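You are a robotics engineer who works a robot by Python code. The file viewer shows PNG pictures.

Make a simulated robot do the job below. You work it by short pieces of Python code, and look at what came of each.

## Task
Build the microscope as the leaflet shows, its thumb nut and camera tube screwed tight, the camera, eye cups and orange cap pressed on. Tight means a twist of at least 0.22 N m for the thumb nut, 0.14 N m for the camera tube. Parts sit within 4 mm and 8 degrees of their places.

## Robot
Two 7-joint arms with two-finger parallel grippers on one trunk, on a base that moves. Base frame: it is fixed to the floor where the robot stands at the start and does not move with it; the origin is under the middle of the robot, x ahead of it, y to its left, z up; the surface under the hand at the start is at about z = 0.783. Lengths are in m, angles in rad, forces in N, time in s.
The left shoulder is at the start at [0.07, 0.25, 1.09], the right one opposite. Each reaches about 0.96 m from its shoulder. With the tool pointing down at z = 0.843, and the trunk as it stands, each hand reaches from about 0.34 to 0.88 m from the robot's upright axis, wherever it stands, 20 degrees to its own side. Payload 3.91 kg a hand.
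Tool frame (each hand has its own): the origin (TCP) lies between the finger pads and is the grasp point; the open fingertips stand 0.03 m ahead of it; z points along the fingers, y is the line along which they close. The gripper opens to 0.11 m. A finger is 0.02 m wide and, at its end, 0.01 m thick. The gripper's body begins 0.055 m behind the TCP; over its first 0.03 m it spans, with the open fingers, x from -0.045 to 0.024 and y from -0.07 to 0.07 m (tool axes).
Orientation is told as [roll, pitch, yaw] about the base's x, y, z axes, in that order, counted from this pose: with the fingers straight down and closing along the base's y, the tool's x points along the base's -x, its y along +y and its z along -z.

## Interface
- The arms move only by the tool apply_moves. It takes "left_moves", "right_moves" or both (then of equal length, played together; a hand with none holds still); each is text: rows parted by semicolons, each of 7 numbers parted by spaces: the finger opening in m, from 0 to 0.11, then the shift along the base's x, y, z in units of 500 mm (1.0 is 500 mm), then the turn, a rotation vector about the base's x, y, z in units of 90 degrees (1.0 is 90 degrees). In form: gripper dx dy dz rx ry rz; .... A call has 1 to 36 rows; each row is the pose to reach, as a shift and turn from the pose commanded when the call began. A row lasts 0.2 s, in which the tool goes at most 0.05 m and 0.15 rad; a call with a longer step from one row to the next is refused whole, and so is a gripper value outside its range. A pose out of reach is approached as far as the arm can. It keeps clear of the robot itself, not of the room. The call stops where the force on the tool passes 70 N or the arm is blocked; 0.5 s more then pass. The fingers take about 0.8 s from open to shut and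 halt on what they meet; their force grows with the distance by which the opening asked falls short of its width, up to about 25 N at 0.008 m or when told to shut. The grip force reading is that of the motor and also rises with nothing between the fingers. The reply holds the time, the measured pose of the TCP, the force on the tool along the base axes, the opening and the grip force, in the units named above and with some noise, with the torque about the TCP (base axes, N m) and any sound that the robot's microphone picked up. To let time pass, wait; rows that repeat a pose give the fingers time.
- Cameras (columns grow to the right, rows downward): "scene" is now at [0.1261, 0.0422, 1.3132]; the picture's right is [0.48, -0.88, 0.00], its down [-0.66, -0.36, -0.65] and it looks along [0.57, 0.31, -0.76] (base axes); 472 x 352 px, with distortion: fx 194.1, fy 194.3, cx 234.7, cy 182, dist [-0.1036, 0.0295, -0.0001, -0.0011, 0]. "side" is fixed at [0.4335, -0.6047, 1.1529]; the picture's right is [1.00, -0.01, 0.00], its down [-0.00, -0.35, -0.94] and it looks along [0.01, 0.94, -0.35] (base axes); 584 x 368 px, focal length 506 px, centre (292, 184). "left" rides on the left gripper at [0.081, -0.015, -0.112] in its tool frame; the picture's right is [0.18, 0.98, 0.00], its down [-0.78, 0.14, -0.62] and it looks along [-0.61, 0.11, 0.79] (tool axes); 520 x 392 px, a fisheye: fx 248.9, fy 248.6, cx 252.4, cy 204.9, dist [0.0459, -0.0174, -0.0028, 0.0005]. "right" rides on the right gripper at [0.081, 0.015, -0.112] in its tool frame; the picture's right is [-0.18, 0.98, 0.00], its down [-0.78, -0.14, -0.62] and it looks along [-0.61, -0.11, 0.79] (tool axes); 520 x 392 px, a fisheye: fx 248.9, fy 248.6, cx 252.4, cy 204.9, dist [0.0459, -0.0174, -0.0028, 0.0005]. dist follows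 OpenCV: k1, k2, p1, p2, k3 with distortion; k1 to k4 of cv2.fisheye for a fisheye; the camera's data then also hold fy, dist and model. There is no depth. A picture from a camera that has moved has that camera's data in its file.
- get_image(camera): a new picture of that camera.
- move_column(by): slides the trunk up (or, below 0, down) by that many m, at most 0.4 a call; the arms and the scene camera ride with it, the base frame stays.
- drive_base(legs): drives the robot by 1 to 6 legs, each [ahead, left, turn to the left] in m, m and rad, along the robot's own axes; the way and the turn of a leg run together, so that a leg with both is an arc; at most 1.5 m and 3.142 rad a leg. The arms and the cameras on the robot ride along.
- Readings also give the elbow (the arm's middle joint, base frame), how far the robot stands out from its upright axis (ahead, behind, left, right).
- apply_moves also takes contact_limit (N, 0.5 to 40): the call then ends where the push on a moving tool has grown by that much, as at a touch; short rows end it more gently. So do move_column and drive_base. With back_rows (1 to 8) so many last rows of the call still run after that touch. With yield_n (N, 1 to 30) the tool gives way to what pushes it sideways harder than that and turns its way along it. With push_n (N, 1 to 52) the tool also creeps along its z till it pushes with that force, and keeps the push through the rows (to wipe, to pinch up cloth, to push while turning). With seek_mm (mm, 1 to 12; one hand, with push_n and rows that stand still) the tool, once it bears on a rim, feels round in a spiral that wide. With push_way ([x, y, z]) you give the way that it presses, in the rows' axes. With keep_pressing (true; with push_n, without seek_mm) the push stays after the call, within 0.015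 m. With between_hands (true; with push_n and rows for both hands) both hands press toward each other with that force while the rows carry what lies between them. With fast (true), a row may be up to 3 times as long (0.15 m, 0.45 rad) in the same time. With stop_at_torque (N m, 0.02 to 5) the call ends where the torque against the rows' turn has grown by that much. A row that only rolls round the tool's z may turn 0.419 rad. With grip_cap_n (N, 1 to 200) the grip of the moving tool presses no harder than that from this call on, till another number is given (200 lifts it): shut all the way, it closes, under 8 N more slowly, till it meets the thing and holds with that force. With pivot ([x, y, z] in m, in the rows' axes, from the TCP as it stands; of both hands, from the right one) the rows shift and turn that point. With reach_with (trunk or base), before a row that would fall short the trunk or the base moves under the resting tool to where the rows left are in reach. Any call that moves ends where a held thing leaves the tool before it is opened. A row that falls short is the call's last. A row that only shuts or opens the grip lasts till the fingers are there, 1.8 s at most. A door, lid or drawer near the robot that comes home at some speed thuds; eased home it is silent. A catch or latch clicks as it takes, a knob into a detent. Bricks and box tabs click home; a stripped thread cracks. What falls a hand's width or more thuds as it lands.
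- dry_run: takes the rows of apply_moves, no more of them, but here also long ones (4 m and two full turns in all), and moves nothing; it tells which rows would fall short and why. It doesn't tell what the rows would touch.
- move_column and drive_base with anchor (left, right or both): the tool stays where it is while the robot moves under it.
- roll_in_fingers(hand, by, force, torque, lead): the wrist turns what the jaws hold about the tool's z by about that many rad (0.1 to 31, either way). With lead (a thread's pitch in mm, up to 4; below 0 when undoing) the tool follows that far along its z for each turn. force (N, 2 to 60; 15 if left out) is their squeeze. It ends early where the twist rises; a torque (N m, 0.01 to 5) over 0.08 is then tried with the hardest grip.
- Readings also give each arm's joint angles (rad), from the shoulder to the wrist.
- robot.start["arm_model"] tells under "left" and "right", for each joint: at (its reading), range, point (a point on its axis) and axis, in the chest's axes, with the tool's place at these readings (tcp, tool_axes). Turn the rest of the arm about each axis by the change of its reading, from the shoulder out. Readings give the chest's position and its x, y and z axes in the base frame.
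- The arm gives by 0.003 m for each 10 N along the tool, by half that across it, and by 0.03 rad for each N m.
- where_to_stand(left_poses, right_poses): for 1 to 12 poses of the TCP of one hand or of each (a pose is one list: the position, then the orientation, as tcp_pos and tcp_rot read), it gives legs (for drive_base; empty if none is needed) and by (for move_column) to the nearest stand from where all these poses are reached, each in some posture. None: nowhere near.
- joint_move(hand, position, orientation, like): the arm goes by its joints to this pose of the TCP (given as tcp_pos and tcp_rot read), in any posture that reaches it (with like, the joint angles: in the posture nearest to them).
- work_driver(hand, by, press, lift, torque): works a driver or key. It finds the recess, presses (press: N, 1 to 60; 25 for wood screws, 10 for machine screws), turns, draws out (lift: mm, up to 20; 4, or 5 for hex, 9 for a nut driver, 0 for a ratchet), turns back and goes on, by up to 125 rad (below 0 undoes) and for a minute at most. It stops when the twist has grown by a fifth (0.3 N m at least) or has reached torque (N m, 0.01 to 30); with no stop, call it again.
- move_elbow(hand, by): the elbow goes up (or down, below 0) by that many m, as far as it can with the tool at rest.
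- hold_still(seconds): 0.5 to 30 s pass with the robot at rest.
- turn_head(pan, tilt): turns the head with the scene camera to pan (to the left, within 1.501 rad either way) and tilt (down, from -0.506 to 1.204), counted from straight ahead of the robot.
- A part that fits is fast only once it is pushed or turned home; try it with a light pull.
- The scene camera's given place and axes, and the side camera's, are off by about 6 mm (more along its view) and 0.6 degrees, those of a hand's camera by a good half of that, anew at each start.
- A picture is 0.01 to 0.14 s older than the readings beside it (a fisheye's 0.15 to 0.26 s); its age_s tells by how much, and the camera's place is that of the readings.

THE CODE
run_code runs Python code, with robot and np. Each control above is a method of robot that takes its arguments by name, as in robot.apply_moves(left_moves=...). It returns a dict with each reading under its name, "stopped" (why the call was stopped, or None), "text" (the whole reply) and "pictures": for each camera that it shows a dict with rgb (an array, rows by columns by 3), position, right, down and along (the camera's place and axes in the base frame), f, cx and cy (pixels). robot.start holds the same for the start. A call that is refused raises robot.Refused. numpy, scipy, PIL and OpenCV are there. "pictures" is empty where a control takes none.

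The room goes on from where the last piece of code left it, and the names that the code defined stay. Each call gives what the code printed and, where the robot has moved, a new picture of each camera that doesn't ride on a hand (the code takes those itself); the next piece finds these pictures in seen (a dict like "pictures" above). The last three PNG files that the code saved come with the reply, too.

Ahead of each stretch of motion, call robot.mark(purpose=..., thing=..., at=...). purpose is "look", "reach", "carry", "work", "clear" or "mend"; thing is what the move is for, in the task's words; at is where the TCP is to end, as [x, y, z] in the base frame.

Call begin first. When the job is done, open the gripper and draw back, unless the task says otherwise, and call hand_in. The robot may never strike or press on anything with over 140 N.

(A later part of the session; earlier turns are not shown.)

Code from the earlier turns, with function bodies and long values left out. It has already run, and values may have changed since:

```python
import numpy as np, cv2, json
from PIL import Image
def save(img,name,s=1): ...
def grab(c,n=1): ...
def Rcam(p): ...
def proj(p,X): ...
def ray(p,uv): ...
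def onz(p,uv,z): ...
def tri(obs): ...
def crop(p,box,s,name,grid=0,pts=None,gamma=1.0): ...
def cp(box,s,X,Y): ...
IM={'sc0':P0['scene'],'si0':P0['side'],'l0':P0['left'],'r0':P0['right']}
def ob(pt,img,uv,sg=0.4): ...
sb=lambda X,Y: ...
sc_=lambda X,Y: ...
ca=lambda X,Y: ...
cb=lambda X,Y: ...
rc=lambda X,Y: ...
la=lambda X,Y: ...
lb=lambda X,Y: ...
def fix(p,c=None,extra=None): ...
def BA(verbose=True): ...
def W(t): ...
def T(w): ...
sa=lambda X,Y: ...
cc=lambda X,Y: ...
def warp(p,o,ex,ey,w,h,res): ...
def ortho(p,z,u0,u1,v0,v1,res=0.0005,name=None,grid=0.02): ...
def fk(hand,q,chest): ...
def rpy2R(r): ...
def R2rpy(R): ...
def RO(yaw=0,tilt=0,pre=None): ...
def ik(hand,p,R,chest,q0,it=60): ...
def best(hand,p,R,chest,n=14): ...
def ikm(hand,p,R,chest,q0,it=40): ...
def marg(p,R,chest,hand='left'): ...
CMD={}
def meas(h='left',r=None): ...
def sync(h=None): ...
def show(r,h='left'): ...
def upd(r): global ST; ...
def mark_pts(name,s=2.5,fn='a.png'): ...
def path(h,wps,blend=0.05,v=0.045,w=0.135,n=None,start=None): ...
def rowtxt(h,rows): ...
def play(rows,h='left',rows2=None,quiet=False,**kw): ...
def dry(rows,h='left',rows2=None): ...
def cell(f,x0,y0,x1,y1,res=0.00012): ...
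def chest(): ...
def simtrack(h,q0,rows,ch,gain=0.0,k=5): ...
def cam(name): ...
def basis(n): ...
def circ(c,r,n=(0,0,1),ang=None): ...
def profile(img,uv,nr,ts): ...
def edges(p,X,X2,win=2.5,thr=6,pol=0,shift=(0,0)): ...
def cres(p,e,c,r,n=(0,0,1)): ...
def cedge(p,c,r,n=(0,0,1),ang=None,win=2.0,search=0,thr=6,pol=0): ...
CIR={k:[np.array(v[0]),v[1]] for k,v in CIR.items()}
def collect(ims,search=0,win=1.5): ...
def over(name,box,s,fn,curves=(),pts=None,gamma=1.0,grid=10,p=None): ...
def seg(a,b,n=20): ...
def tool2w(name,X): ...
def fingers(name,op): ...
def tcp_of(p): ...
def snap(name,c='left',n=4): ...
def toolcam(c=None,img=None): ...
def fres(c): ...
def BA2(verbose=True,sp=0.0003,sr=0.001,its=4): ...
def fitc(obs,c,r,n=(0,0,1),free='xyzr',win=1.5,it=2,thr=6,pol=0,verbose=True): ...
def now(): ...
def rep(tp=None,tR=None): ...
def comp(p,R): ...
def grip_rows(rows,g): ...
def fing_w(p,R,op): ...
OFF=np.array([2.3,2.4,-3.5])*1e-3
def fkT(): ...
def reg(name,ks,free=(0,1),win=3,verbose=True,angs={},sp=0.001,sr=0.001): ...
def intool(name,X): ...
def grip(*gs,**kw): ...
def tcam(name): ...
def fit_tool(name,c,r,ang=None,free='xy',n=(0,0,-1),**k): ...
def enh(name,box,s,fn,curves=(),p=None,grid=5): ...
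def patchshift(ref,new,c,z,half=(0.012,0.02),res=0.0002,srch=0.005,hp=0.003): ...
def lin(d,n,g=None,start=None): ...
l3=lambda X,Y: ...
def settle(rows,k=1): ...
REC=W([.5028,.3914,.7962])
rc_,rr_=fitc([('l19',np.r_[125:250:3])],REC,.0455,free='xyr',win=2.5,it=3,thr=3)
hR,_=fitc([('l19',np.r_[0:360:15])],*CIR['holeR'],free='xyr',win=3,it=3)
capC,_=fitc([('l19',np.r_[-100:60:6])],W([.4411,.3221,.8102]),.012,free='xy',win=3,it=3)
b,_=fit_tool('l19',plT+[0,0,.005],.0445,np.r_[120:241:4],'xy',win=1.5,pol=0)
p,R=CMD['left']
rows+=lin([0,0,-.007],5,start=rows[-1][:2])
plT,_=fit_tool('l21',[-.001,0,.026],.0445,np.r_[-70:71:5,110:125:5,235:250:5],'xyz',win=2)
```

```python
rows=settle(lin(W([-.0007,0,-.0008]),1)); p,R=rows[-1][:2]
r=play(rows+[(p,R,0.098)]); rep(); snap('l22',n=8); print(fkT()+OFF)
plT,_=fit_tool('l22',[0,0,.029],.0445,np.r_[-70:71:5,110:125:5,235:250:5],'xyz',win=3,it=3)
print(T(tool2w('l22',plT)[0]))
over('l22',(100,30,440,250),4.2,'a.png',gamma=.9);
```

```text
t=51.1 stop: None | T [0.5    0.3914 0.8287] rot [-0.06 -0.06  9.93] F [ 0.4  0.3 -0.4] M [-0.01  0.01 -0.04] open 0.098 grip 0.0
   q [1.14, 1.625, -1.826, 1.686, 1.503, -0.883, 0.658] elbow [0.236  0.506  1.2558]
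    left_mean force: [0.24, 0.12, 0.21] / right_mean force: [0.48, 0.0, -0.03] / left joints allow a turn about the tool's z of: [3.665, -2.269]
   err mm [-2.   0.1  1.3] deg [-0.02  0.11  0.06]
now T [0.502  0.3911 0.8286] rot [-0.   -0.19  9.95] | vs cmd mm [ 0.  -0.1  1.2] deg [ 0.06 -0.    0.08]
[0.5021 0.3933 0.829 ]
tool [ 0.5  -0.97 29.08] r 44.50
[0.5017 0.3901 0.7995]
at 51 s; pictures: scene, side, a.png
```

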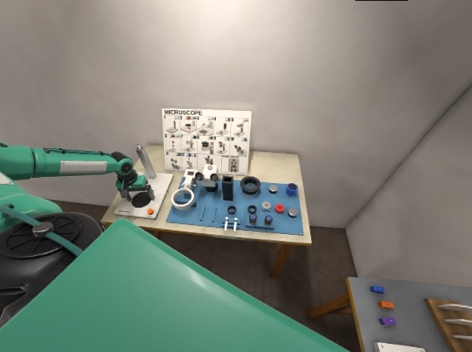

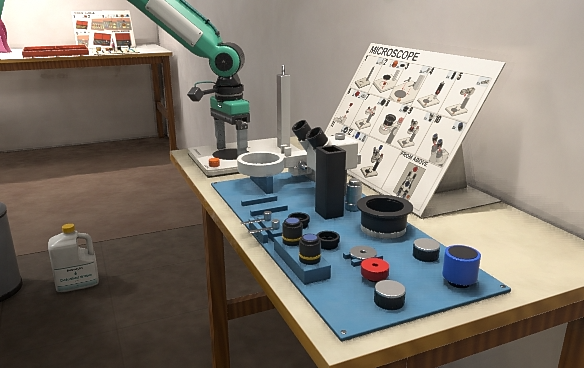

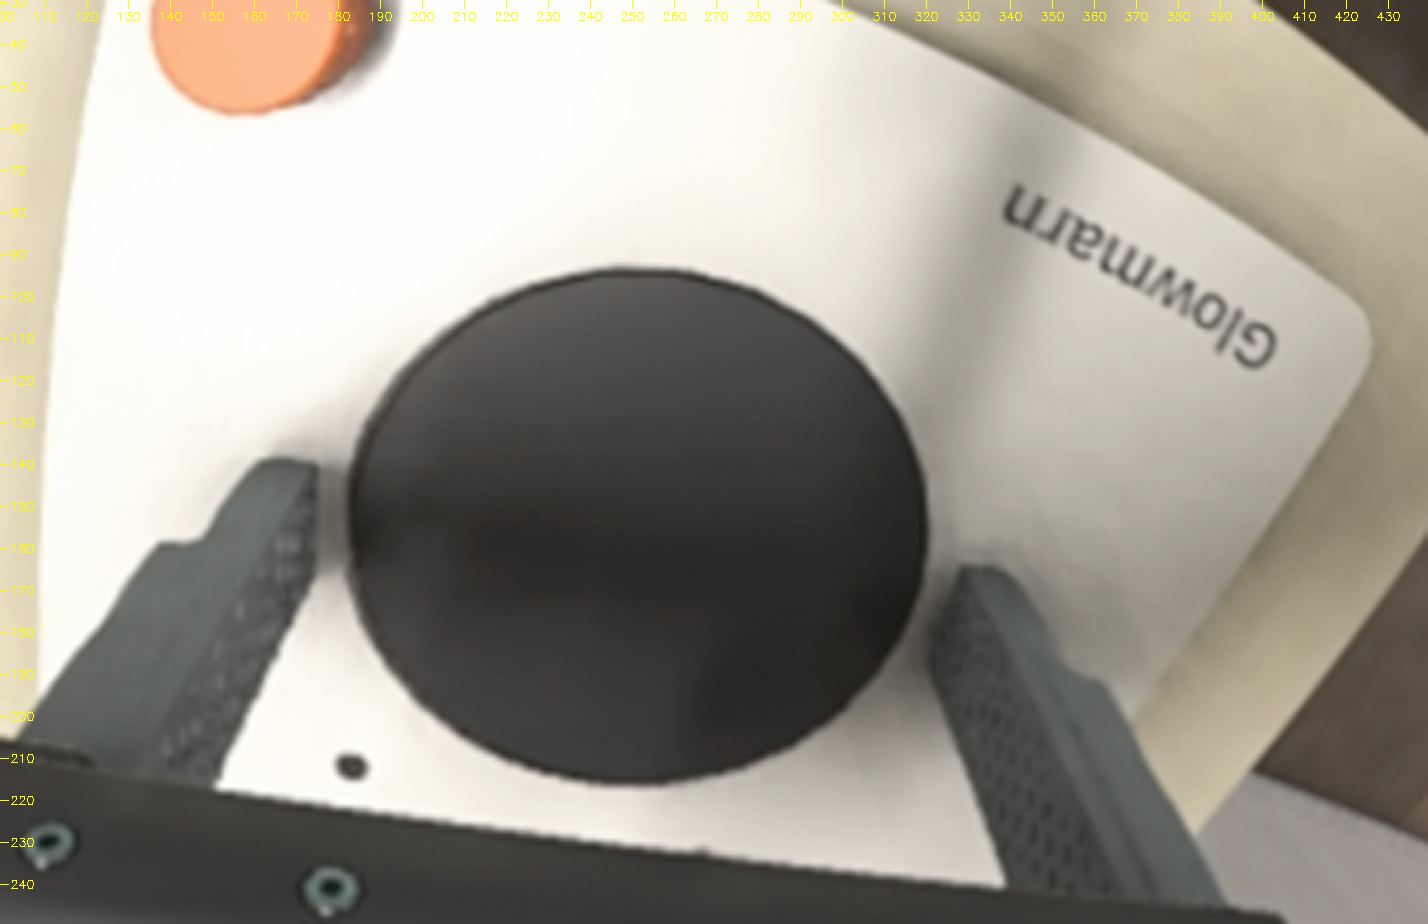

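```python
p,R=CMD['left']
robot.mark(purpose='reach',thing='first stage clip',at=W([.4415,-.001,.832]).tolist())
rows=path('left',[(p+W([-.005,0,.075]),R,0.098),(W([.445,.10,.905]),RO(),0.04),(W([.4405,-.002,.90]),RO(),0.024),(W([.4405,-.002,.866]),RO(),0.024)],blend=[0.03,0.05,0.016])
r=play(settle(rows)); rep(); print(fkT()+OFF); snap('l23a',n=2)
r=upd(robot.hold_still(seconds=0.5)); show(r); rep(); print(fkT()+OFF); snap('l23',n=8); snap('si23','side',8)
over('l23',(130,60,400,230),5.4,'a.png',gamma=.9);
over('si23',(185,135,275,180),14,'b.png',[circ(W([.5025,.3914,.7985]),.0445)],gamma=1);
```

```text
t=54.9 stop: None | T [ 0.4385 -0.0027  0.8659] rot [-0.34  0.23  0.25] F [0.  0.3 0.4] M [-0.01 -0.01  0.  ] open 0.0233 grip 0.1
   q [1.189, 1.0, -1.698, 2.075, 1.161, -1.281, 1.552] elbow [0.4086 0.3537 1.1673]
    left joints allow a turn about the tool's z of: [4.712, -1.571]
   err mm [-2.  -0.7 -0.1] deg [-0.34  0.23  0.25]
now T [ 0.438  -0.0025  0.8664] rot [-0.3   0.15  0.39] | vs cmd mm [-2.5 -0.5  0.4] deg [-0.3   0.15  0.39]
[ 0.4384 -0.0014  0.8641]
t=55.4 stop: None | T [ 0.4384 -0.0029  0.8659] rot [-0.34  0.23  0.25] F [-0.7  0.5  0.5] M [-0.03  0.01 -0.04] open 0.0233 grip 0.2
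   q [1.189, 1.0, -1.698, 2.075, 1.161, -1.281, 1.552] elbow [0.4086 0.3537 1.1673]
    left_mean force: [-0.12, 0.12, -0.19] / right_mean force: [-0.09, -0.27, 0.2]
now T [ 0.438  -0.0026  0.8664] rot [-0.3   0.15  0.37] | vs cmd mm [-2.5 -0.6  0.4] deg [-0.3   0.15  0.37]
[ 0.4384 -0.0014  0.8641]
at 55 s; pictures: scene, side, a.png, b.png
```

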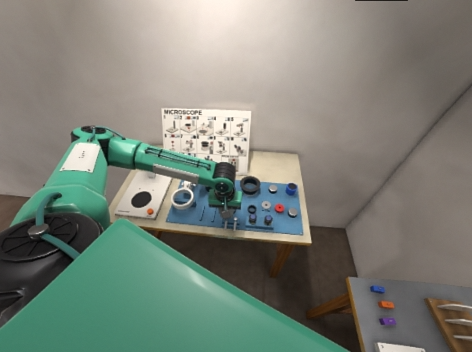

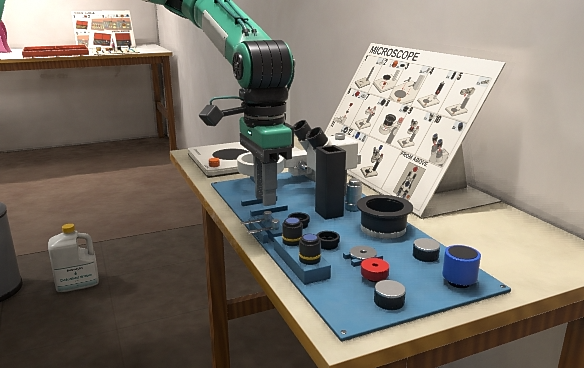

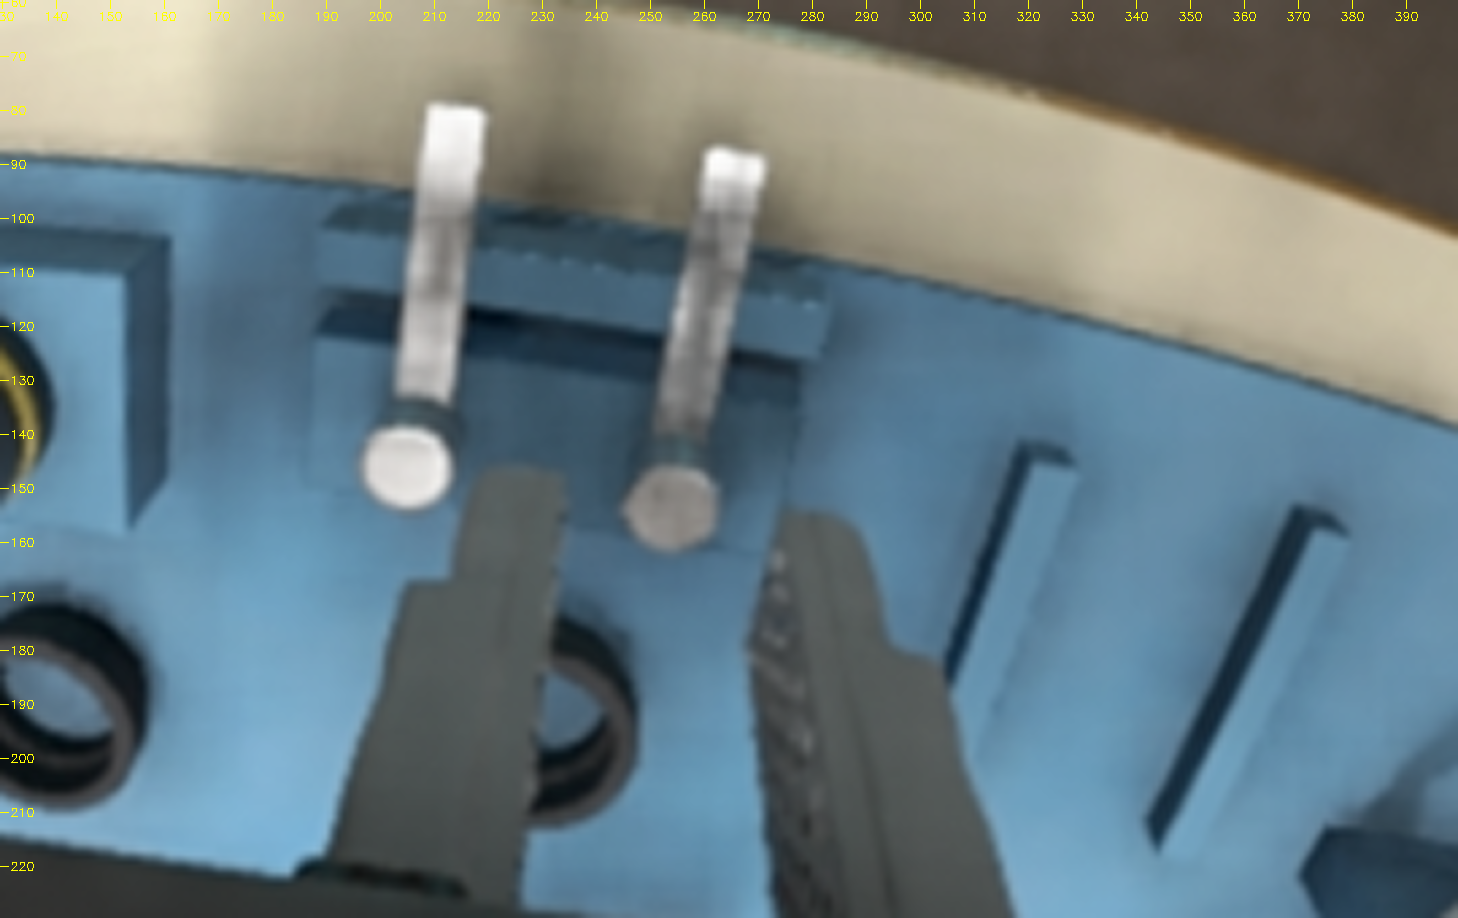

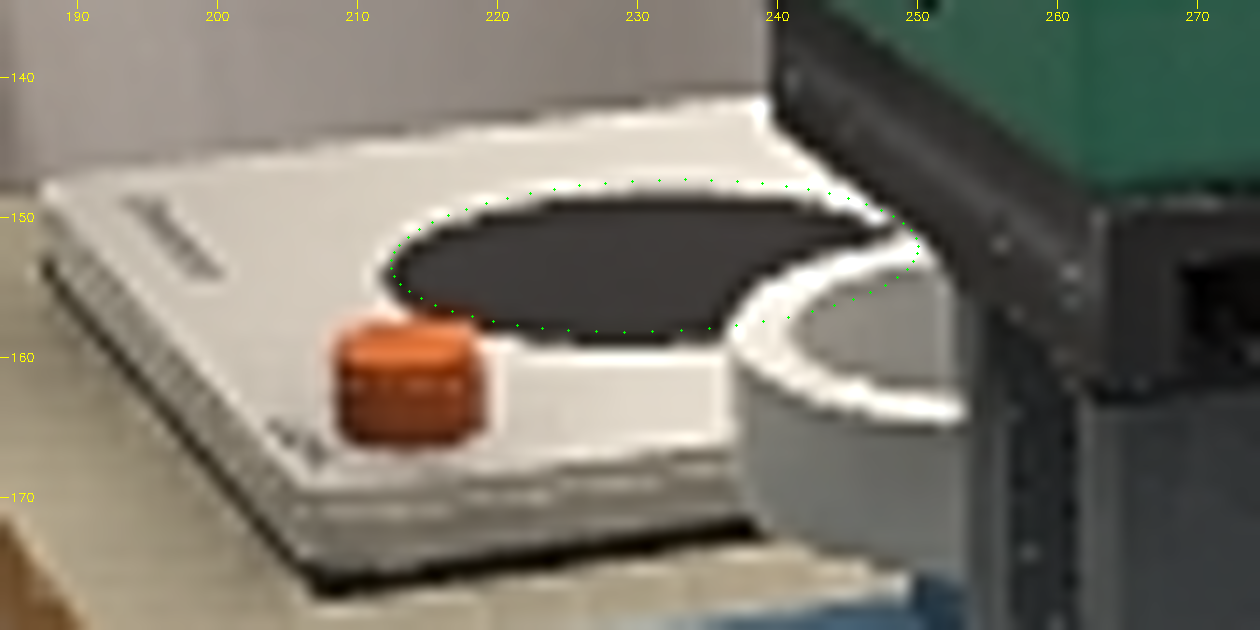

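```python
CIR['clipL']=list(fitc([('l23',None),('l16',None),('l5',None),('l4',None)],W([.4415,-.001,.812]),.006,win=3,it=3))
CIR['clipR']=list(fitc([('l23',None),('l5',None),('l4',None)],W([.4415,-.037,.812]),.006,win=3,it=3))
CIR['cupL']=list(fitc([('l16',np.r_[-20:150:6]),('l5',np.r_[-20:150:6]),('l4',np.r_[-80:80:6])],W([.492,-.016,.798]),.0175,win=3,it=3)) 
a=over('l23',(185,70,285,170),7,None,[circ(*CIR['clipL']),circ(*CIR['clipR']),circ(CIR['clipL'][0]-[0,0,.012],.006),circ(CIR['clipR'][0]-[0,0,.012],.006)])
b=over('l5',(410,130,480,200),10,None,[circ(*CIR['clipL']),circ(*CIR['clipR']),circ(CIR['clipL'][0]-[0,0,.012],.006),circ(CIR['clipR'][0]-[0,0,.012],.006)])
Image.fromarray(np.hstack([a,b])).save('a.png')
over('si0',(235,200,295,245),20,'b.png',[circ(*CIR['clipL']),circ(*CIR['clipR']),circ(CIR['clipL'][0]-[0,0,.012],.006),circ(CIR['clipR'][0]-[0,0,.012],.006)]);
ortho(cam('l23'),.801,.38,.46,-.06,.02,.0001,'c.png',0.01);
```

```text
fit [ 0.4426 -0.0003  0.8107] r 0.0059 n [45, 45, 45, 40] med 0.20
fit [ 0.4425 -0.0366  0.8119] r 0.0060 n [45, 45, 44] med 0.12
fit [ 0.4904 -0.0162  0.8014] r 0.0176 n [22, 29, 27] med 0.62
at 55 s; pictures: a.png, b.png, c.png
```

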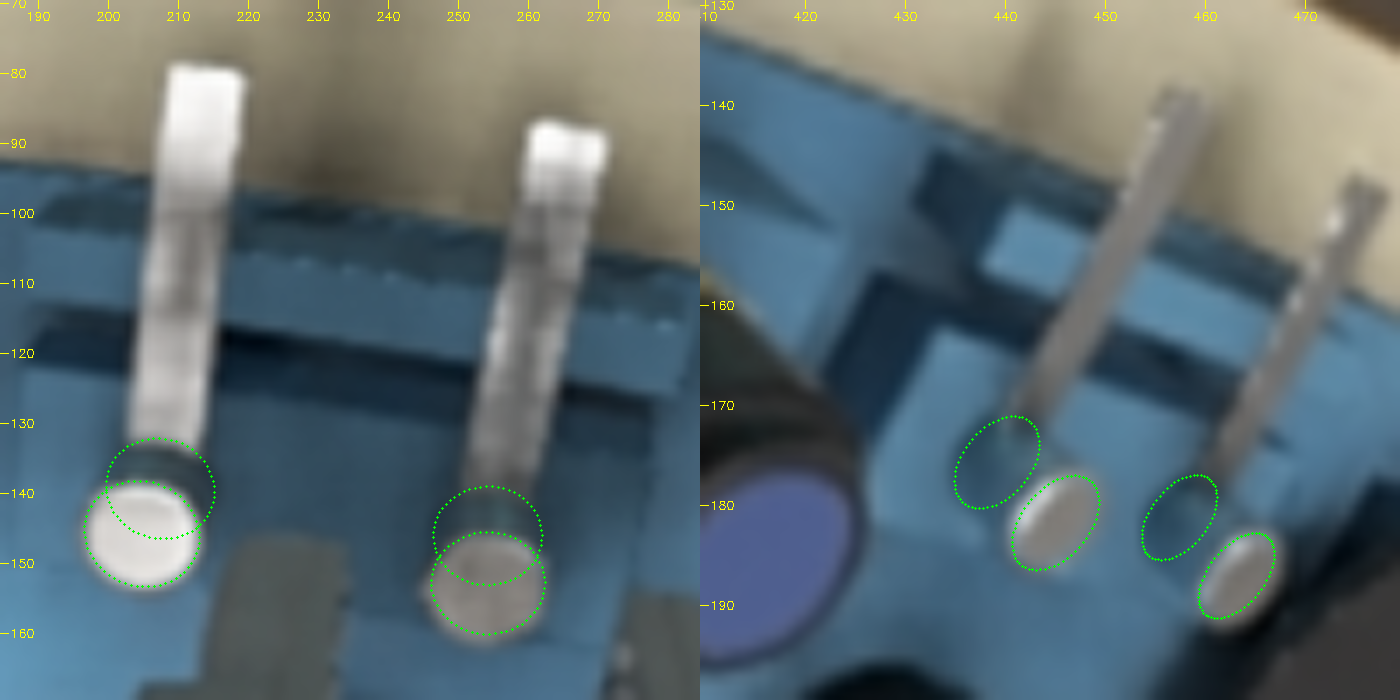

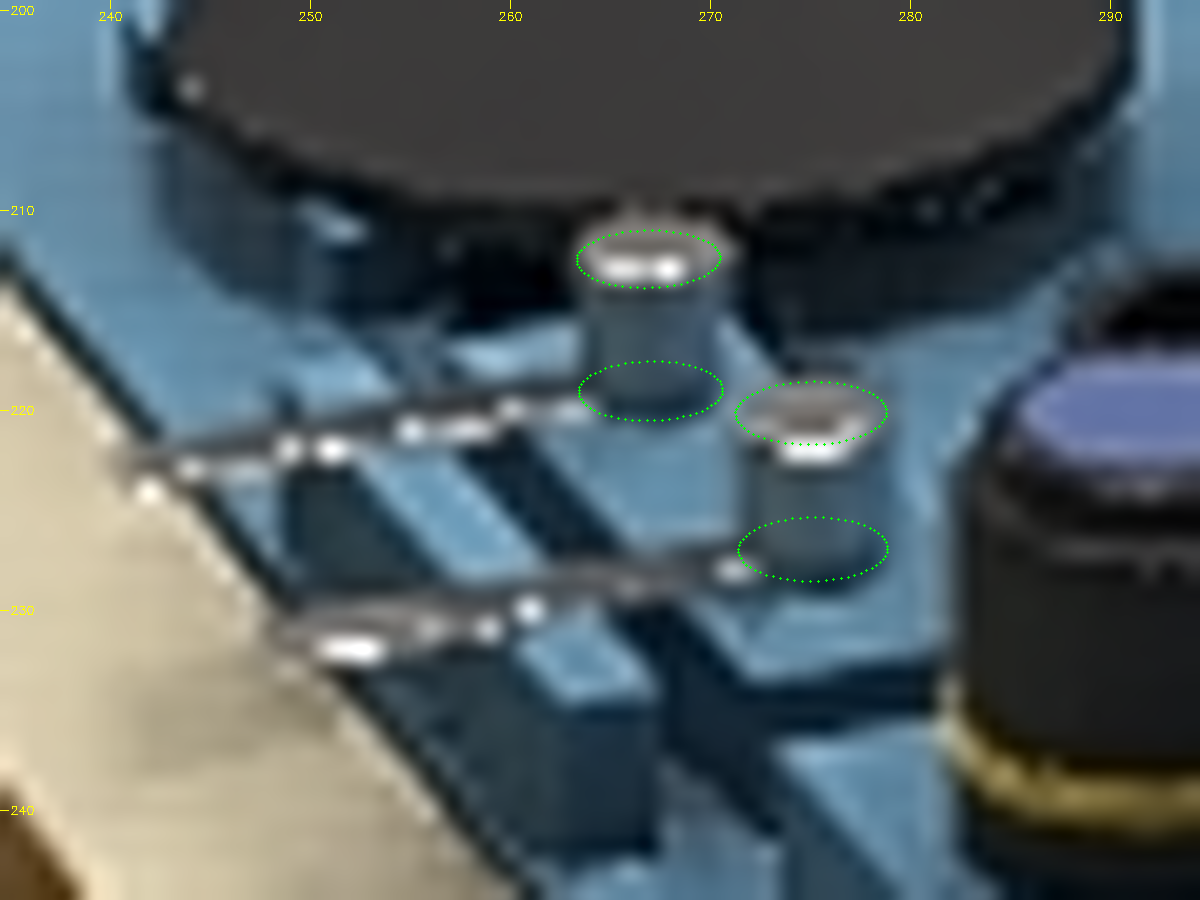

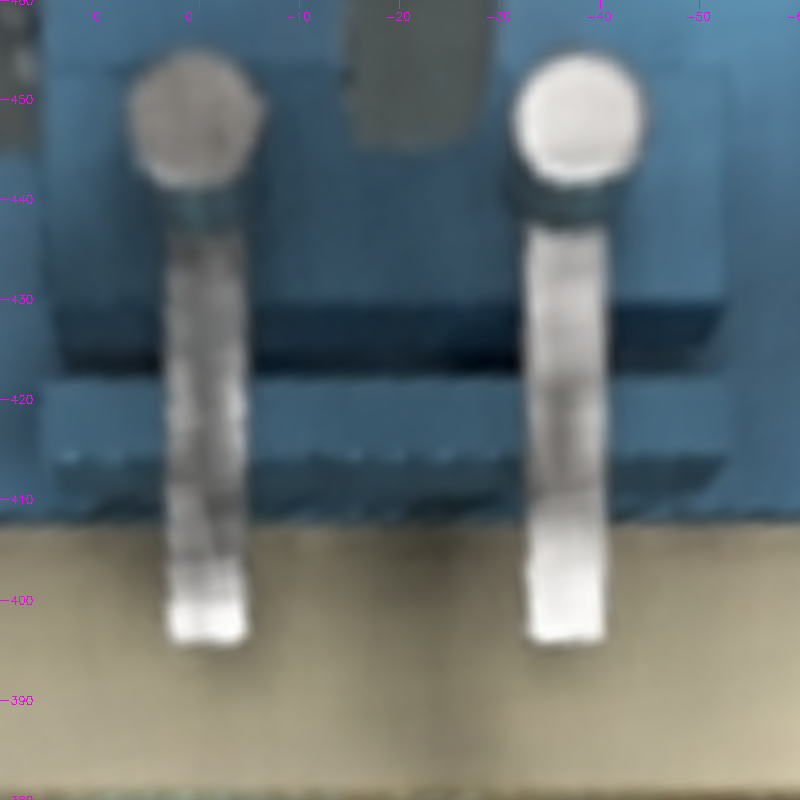

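```python
def descend(g,R,op,v=0.014,name=None):
    r=play(settle(path('left',[(g,R,op)],v=v))); rep()
    if name: snap(name,n=6)
    return r
g=W([.4428,-.0008,.8312])
descend(g,RO(),0.020,name='l24')
c,rr_=fitc([('l24',None)],W([.4428,-.0005,.8117]),.0063,free='xyr',win=3,it=3); print(intool('l24',c))
over('l24',(190,90,320,210),8,'a.png',[circ(c,rr_)]+fingers('l24',.02),gamma=.9);
```

```text
t=56.8 stop: None | T [ 0.4395 -0.0016  0.8289] rot [-0.17  0.06  0.19] F [ 1.  -0.4  0.4] M [ 0.   -0.02 -0.02] open 0.0206 grip 0.4
   q [1.131, 0.974, -1.714, 2.014, 1.107, -1.232, 1.543] elbow [0.4082 0.3468 1.1529]
    left joints allow a turn about the tool's z of: [4.712, -1.571]
   err mm [-3.3 -0.8 -2.3] deg [-0.17  0.06  0.19]
now T [ 0.4413 -0.0026  0.8307] rot [-0.18 -0.02  0.26] | vs cmd mm [-1.5 -1.8 -0.5] deg [-0.18 -0.02  0.26]
fit [ 0.4421 -0.0023  0.8117] r 0.0064 n [45] med 0.20
[-0.0007  0.0003  0.019 ]
at 57 s; pictures: scene, side, a.png
```

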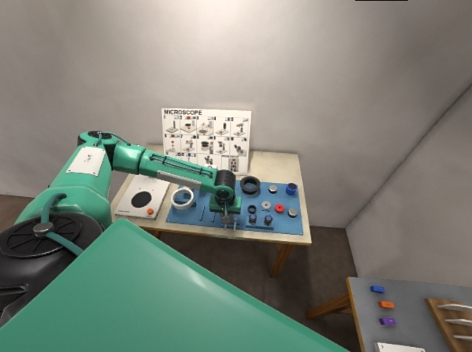

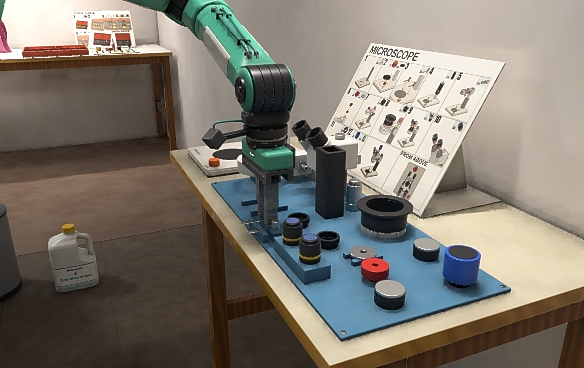

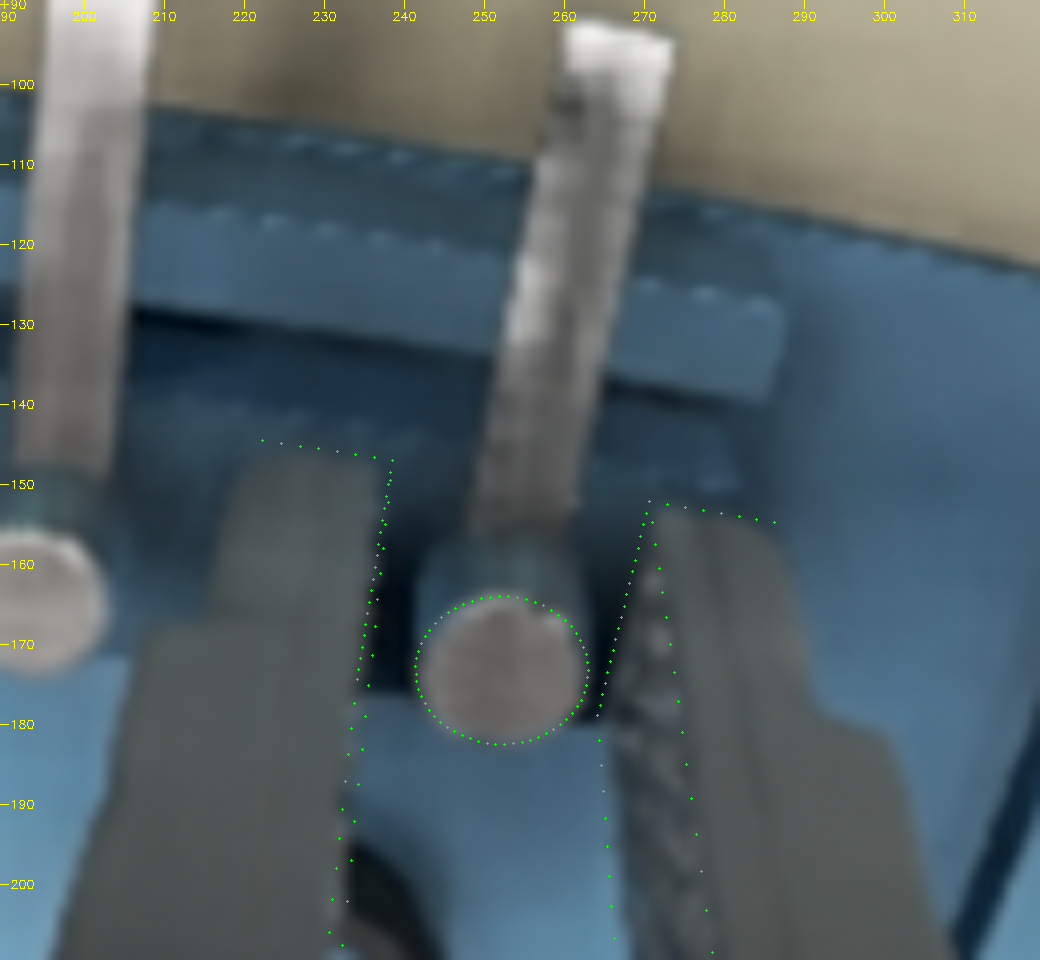

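```python
r=grip(0.0155,0.0075); snap('l25')
if r['left_finger_force']>5:
    HL=W([.5592,.4255,.7962])
    robot.mark(purpose='carry',thing='first stage clip',at=(HL+[0,0,.033]).tolist())
    p,R=CMD['left']
    rows=path('left',[(p+[0,0,.085],R),(W([.47,.27,.915]),R),(W([.5585,.4255,.905]),R),(W([.5585,.4255,.866]),R)],blend=[0.04,0.08,0.018],v=0.042)
    r=play(settle(rows)); rep(); snap('l26',n=8)
    over('l26',(150,60,370,240),6,'a.png',[circ(HL,.003,ang=np.arange(0,360,20)),circ(W([.5025,.3914,.7962]),.0445)],gamma=.9);
```

```text
t=57.5 stop: None | T [ 0.4409 -0.0001  0.8305] rot [-0.06  0.11  0.19] F [0.2 1.3 0.5] M [0.07 0.03 0.02] open 0.0119 grip 11.7
   q [1.133, 0.972, -1.714, 2.012, 1.11, -1.236, 1.541] elbow [0.4105 0.3474 1.1489]
    left_mean force: [0.28, 0.52, 0.0] / right_mean force: [-0.25, 0.16, 0.06] / left joints allow a turn about the tool's z of: [4.712, -1.571]
   err mm [-1.9  0.7 -0.7] deg [-0.06  0.11  0.19]
t=61.8 stop: None | T [0.5566 0.4258 0.8652] rot [-0.17  0.11  0.19] F [ 0.3  0.4 -0.4] M [ 0.02  0.   -0.01] open 0.0118 grip 14.9
   q [1.058, 1.595, -1.609, 1.515, 1.621, -1.019, 0.307] elbow [0.2462 0.499  1.2517]
    left joints allow a turn about the tool's z of: [3.316, -2.618]
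   err mm [-1.9  0.3 -0.8] deg [-0.17  0.11  0.19]
now T [0.5571 0.4261 0.8655] rot [-0.08  0.17  0.32] | vs cmd mm [-1.4  0.6 -0.5] deg [-0.08  0.17  0.32]
at 62 s; pictures: scene, side, a.png
```

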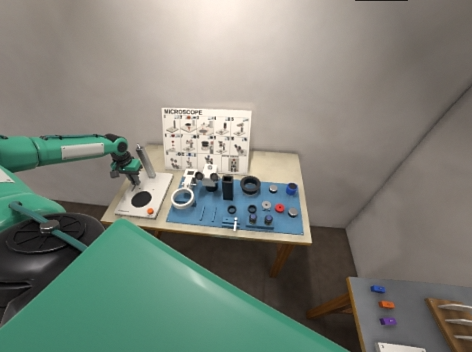

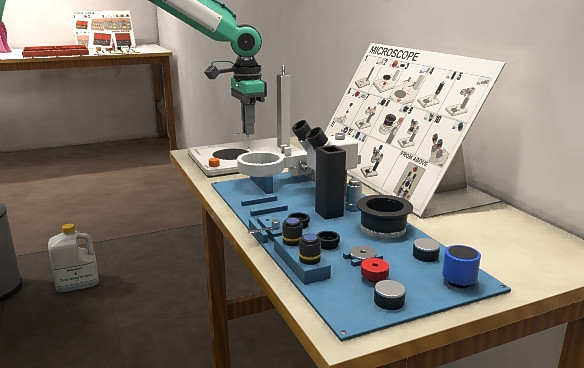

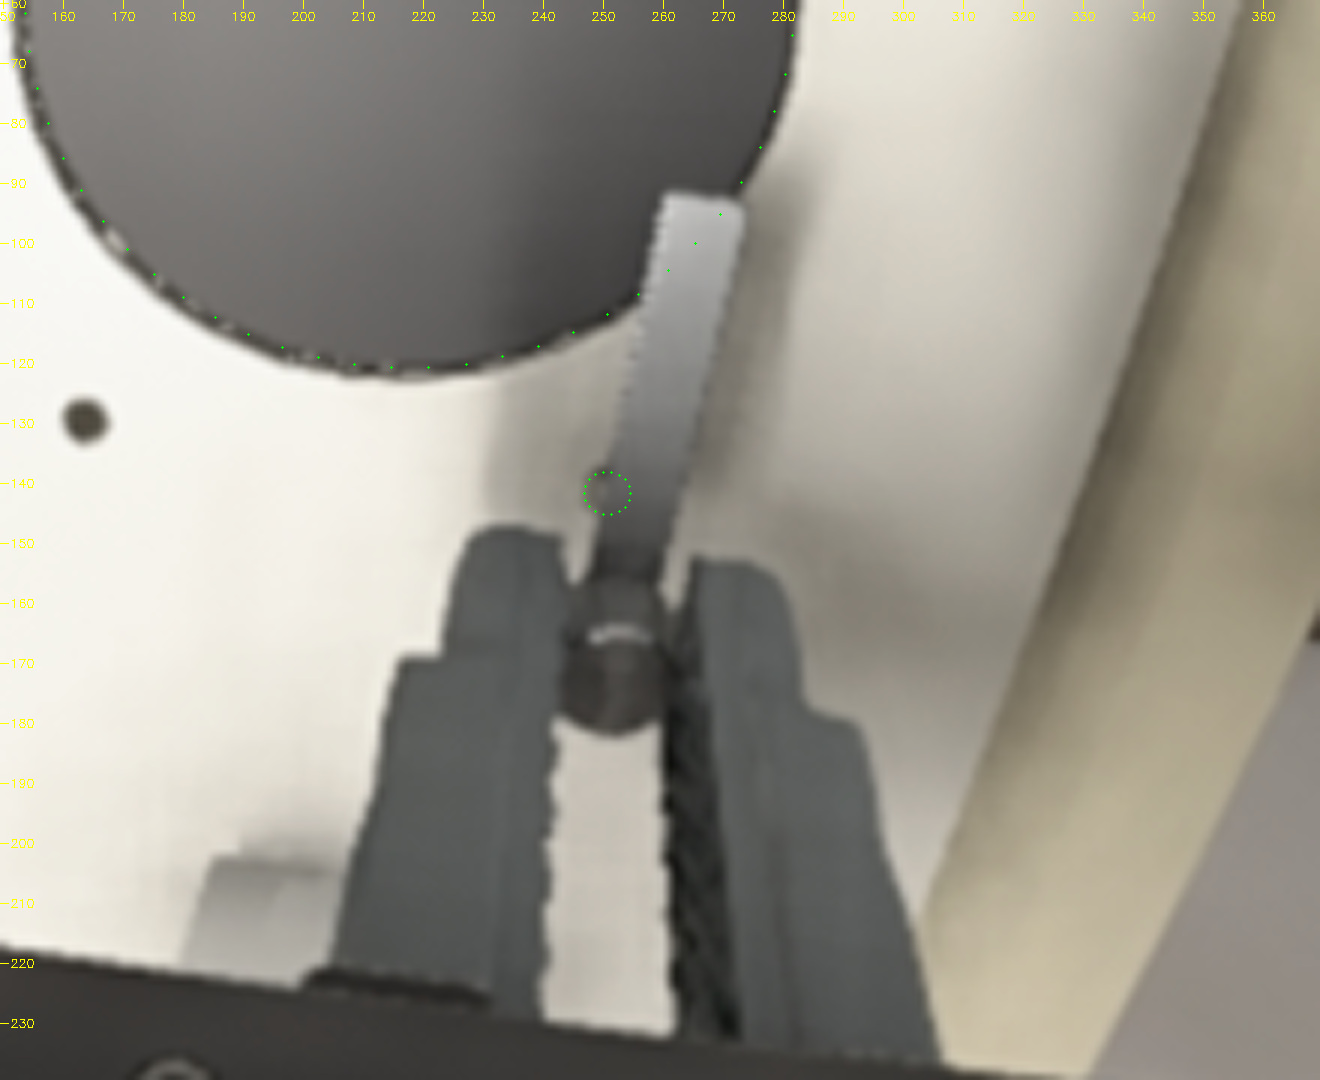

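```python
hR,_=fitc([('l26',np.r_[0:360:15])],W([.5592,.3576,.7962]),.003,free='xyr',win=3,it=3)
hL,_=fitc([('l26',np.r_[190:330:10])],HL,.00275,free='xy',win=2,it=3,thr=3)
rc_,rr_=fitc([('l26',np.r_[-100:30:4,70:110:4]%360)],W([.5025,.3914,.7962]),.0455,free='xyr',win=1.5,it=3)
cT,_=fit_tool('l26',[-.0005,0,.019],.0063,np.r_[-60:61:8],'xy',win=2)
cT,_=fit_tool('l25',[-.0005,0,.019],.0063,np.r_[-60:61:8,130:230:8],'xy',win=2)
def toolortho(name,z,x0,x1,y0,y1,res=0.0001):
    im=warp(tcam(name),np.array([x0,y1,z]),np.array([0,-1.,0]),np.array([1.,0,0]),y1-y0,x1-x0,res).copy()
    X=int(y1/res); Y=int(-x0/res); cv2.line(im,(X,0),(X,im.shape[0]),(0,255,0),1); cv2.line(im,(0,Y),(im.shape[1],Y),(0,255,0),1); return im
a=toolortho('l26',.030,-.015,.055,-.02,.02); b=enh('l26',(240,130,265,155),28,None,[circ(hR+W([0,.068,0]),.00275,ang=np.arange(0,360,20))])
snap('si26','side',8); p,R=IM['l26']['tcp']
c=over('si26',(228,115,263,150),20,None,[p+seg([0,0,.019],[0,0,.045],14)@R.T]+fing_w(p,R,.012))
Image.fromarray(np.hstack([a[:700],b,c])).save('a.png')
```

```text
fit [0.5593 0.3568 0.7962] r 0.0030 n [24] med 0.09
fit [0.5583 0.4249 0.7962] r 0.0027 n [14] med 0.05
fit [0.503  0.3908 0.7962] r 0.0457 n [43] med 0.11
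tool [-0.73 -0.05 19.  ] r 6.30
tool [-0.67 -0.59 19.  ] r 6.30
at 62 s; pictures: a.png
```

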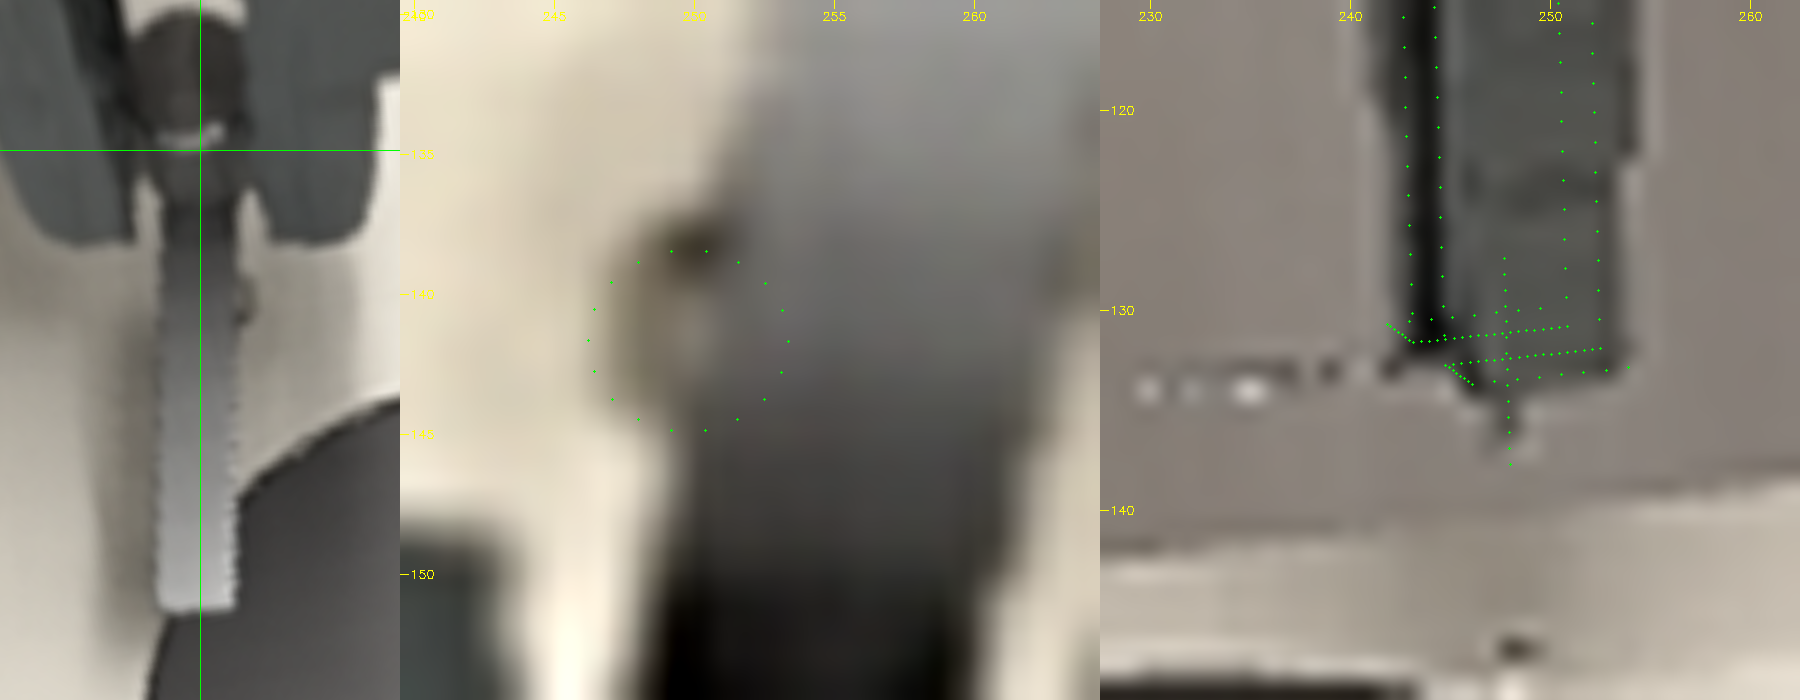

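```python
p,R=CMD['left']
r=play(settle(path('left',[(p+W([.001,-.001,-.025]),R)],v=0.009))); rep(); snap('l27',n=8)
hR2,_=fitc([('l27',np.r_[0:360:15])],hR,.003,free='xyr',win=3,it=3)
rc2,_=fitc([('l27',np.r_[-100:25:4,70:110:4]%360)],rc_,.0457,free='xyr',win=1.5,it=3)
print('pin',T(tool2w('l27',[-.0007,0,.041])[0]),'hole',T(hR2)+[-.0006,.0682,0],T(rc2)+T(W([.5587,.425,.7962])-rc_))
```

```text
t=63.4 stop: None | T [0.5572 0.4248 0.8401] rot [-0.17  0.11  0.19] F [-0.3  0.4 -0.3] M [ 0.01  0.03 -0.02] open 0.0118 grip 15.5
   q [1.023, 1.562, -1.63, 1.482, 1.628, -0.965, 0.305] elbow [0.2573 0.4991 1.2434]
    left joints allow a turn about the tool's z of: [3.316, -2.618]
   err mm [-2.3  0.3 -0.9] deg [-0.17  0.11  0.19]
now T [0.5568 0.4249 0.8405] rot [-0.1   0.03  0.22] | vs cmd mm [-2.7  0.4 -0.5] deg [-0.1   0.03  0.22]
fit [0.5586 0.3583 0.7962] r 0.0030 n [24] med 0.08
fit [0.5029 0.3921 0.7962] r 0.0453 n [42] med 0.11
pin [0.5574 0.4249 0.7995] hole [0.558  0.4265 0.7962] [0.5586 0.4263 0.7962]
at 63 s; pictures: scene, side
```

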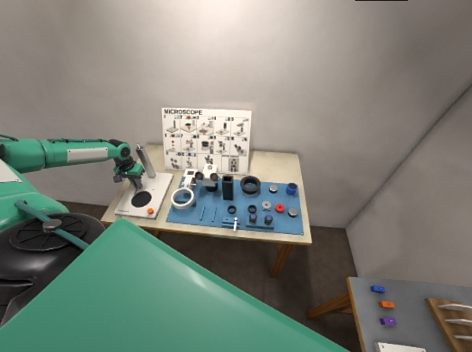

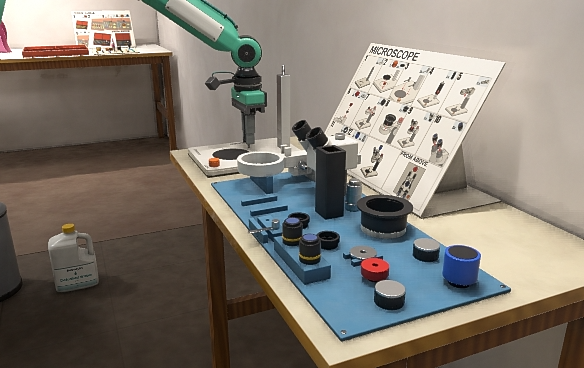

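```python
robot.mark(purpose='work',thing='first stage clip',at=(HL+[0,0,.031]).tolist())
rows=lin(W([.0008,.0013,0]),1); rows+=lin([0,0,-.016],10,start=rows[-1][:2])
r=play(rows,contact_limit=3); rep(); snap('l28',n=8)
hR2,_=fitc([('l28',np.r_[0:360:15])],hR,.003,free='xyr',win=3,it=3)
rc2,_=fitc([('l28',np.r_[-100:25:4,70:110:4]%360)],rc_,.0457,free='xyr',win=1.5,it=3)
print('pin',T(tool2w('l28',[-.0007,0,.041])[0]),'hole',T(hR2)+[-.0006,.0682,0],T(rc2)+T(W([.5587,.425,.7962])-rc_))
over('l28',(130,60,370,240),5,'a.png',gamma=.9);
```

```text
t=66.1 stop: stopped in row 11 (left hand): the force on the tool changed by as much as was asked; the commanded pose now lies on the row's line, as far along as the tool got | T [0.5589 0.4252 0.8284] rot [-0.17  0.11  0.19] F [-0.4 -0.7  1.3] M [ 0.01 -0.02 -0.01] open 0.0118 grip 15.3
   q [1.004, 1.541, -1.637, 1.456, 1.639, -0.939, 0.295] elbow [0.2639 0.496  1.2371]
    left joints allow a turn about the tool's z of: [3.142, -2.618] / stopped in row 11 (left hand): the force on the tool changed by as much as was asked; the commanded pose now lies on the row's line, as far along as the tool got
   err mm [-1.4 -0.6  3.4] deg [-0.17  0.11  0.19]
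now T [0.5581 0.4256 0.8293] rot [-0.15  0.1   0.23] | vs cmd mm [-0.8  0.4  0.9] deg [ 0.02 -0.01  0.04]
fit [0.5595 0.3569 0.7962] r 0.0031 n [24] med 0.10
fit [0.5031 0.391  0.7962] r 0.0459 n [42] med 0.10
pin [0.5588 0.4255 0.7883] hole [0.5589 0.4251 0.7962] [0.5588 0.4252 0.7962]
at 66 s; pictures: scene, side, a.png
```

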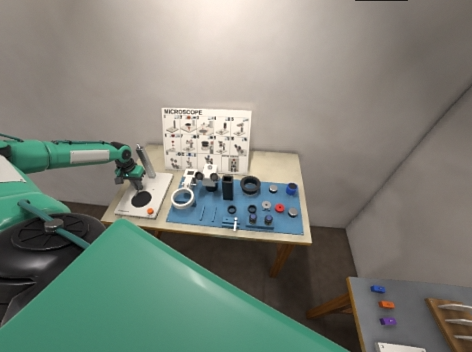

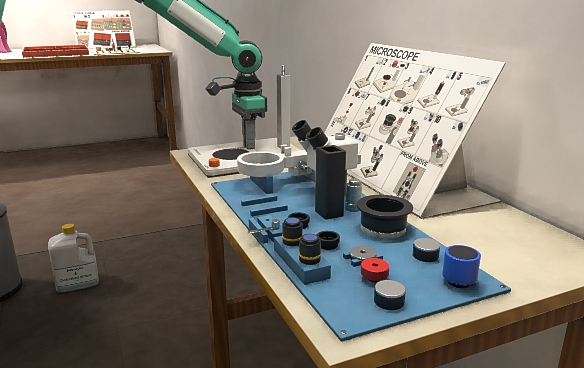

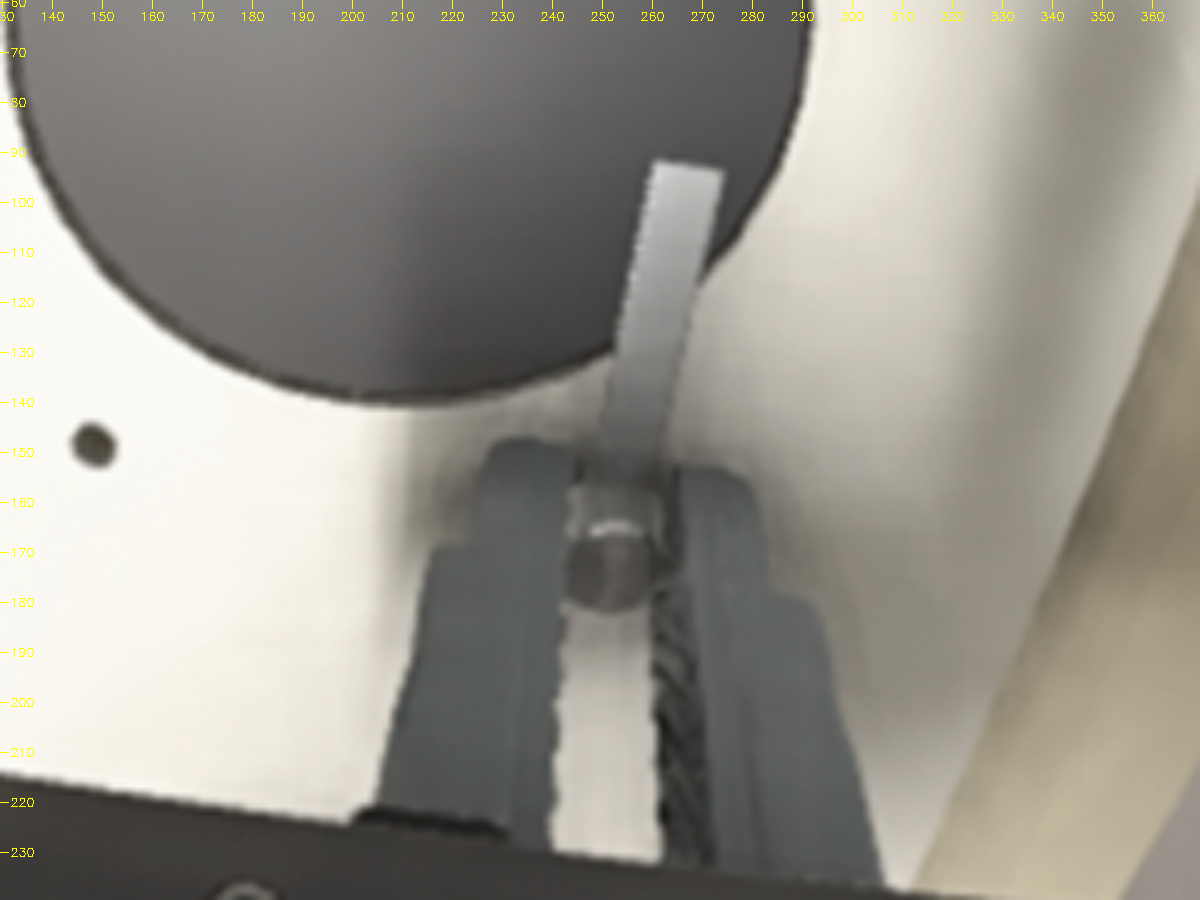

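```python
p,R=CMD['left']
robot.mark(purpose='clear',thing='first stage clip',at=(p+[0,0,.07]).tolist())
r=play([(p,R,0.021)],quiet=True)
robot.mark(purpose='reach',thing='second stage clip',at=W([.4426,-.0366,.831]).tolist())
rows=path('left',[(p+[0,0,.08],RO()),(W([.47,.27,.912]),RO()),(W([.4426,-.0366,.905]),RO()),(W([.4426,-.0366,.862]),RO(),0.022)],blend=[0.035,0.08,0.02])
r=play(settle(rows)); rep(); snap('l29',n=6)
c,rr_=fitc([('l29',None)],W([.4426,-.0366,.8117]),.0063,free='xyr',win=3,it=3); print(intool('l29',c))
```

```text
t=71.2 stop: None | T [ 0.4445 -0.0379  0.8609] rot [0.06 0.   0.08] F [ 0.1 -1.   0.4] M [-0.   -0.01  0.03] open 0.0207 grip 0.0
   q [1.077, 0.906, -1.545, 2.016, 1.131, -1.379, 1.552] elbow [0.4157 0.3253 1.1304]
    left joints allow a turn about the tool's z of: [4.712, -1.571]
   err mm [ 1.9 -1.3 -1.1] deg [0.06 0.   0.08]
now T [ 0.444  -0.0369  0.8616] rot [0.11 0.03 0.37] | vs cmd mm [ 1.4 -0.3 -0.4] deg [0.11 0.03 0.37]
fit [ 0.4424 -0.0353  0.8117] r 0.0063 n [45] med 0.20
[0.0015 0.0015 0.0499]
at 71 s; pictures: scene, side
```

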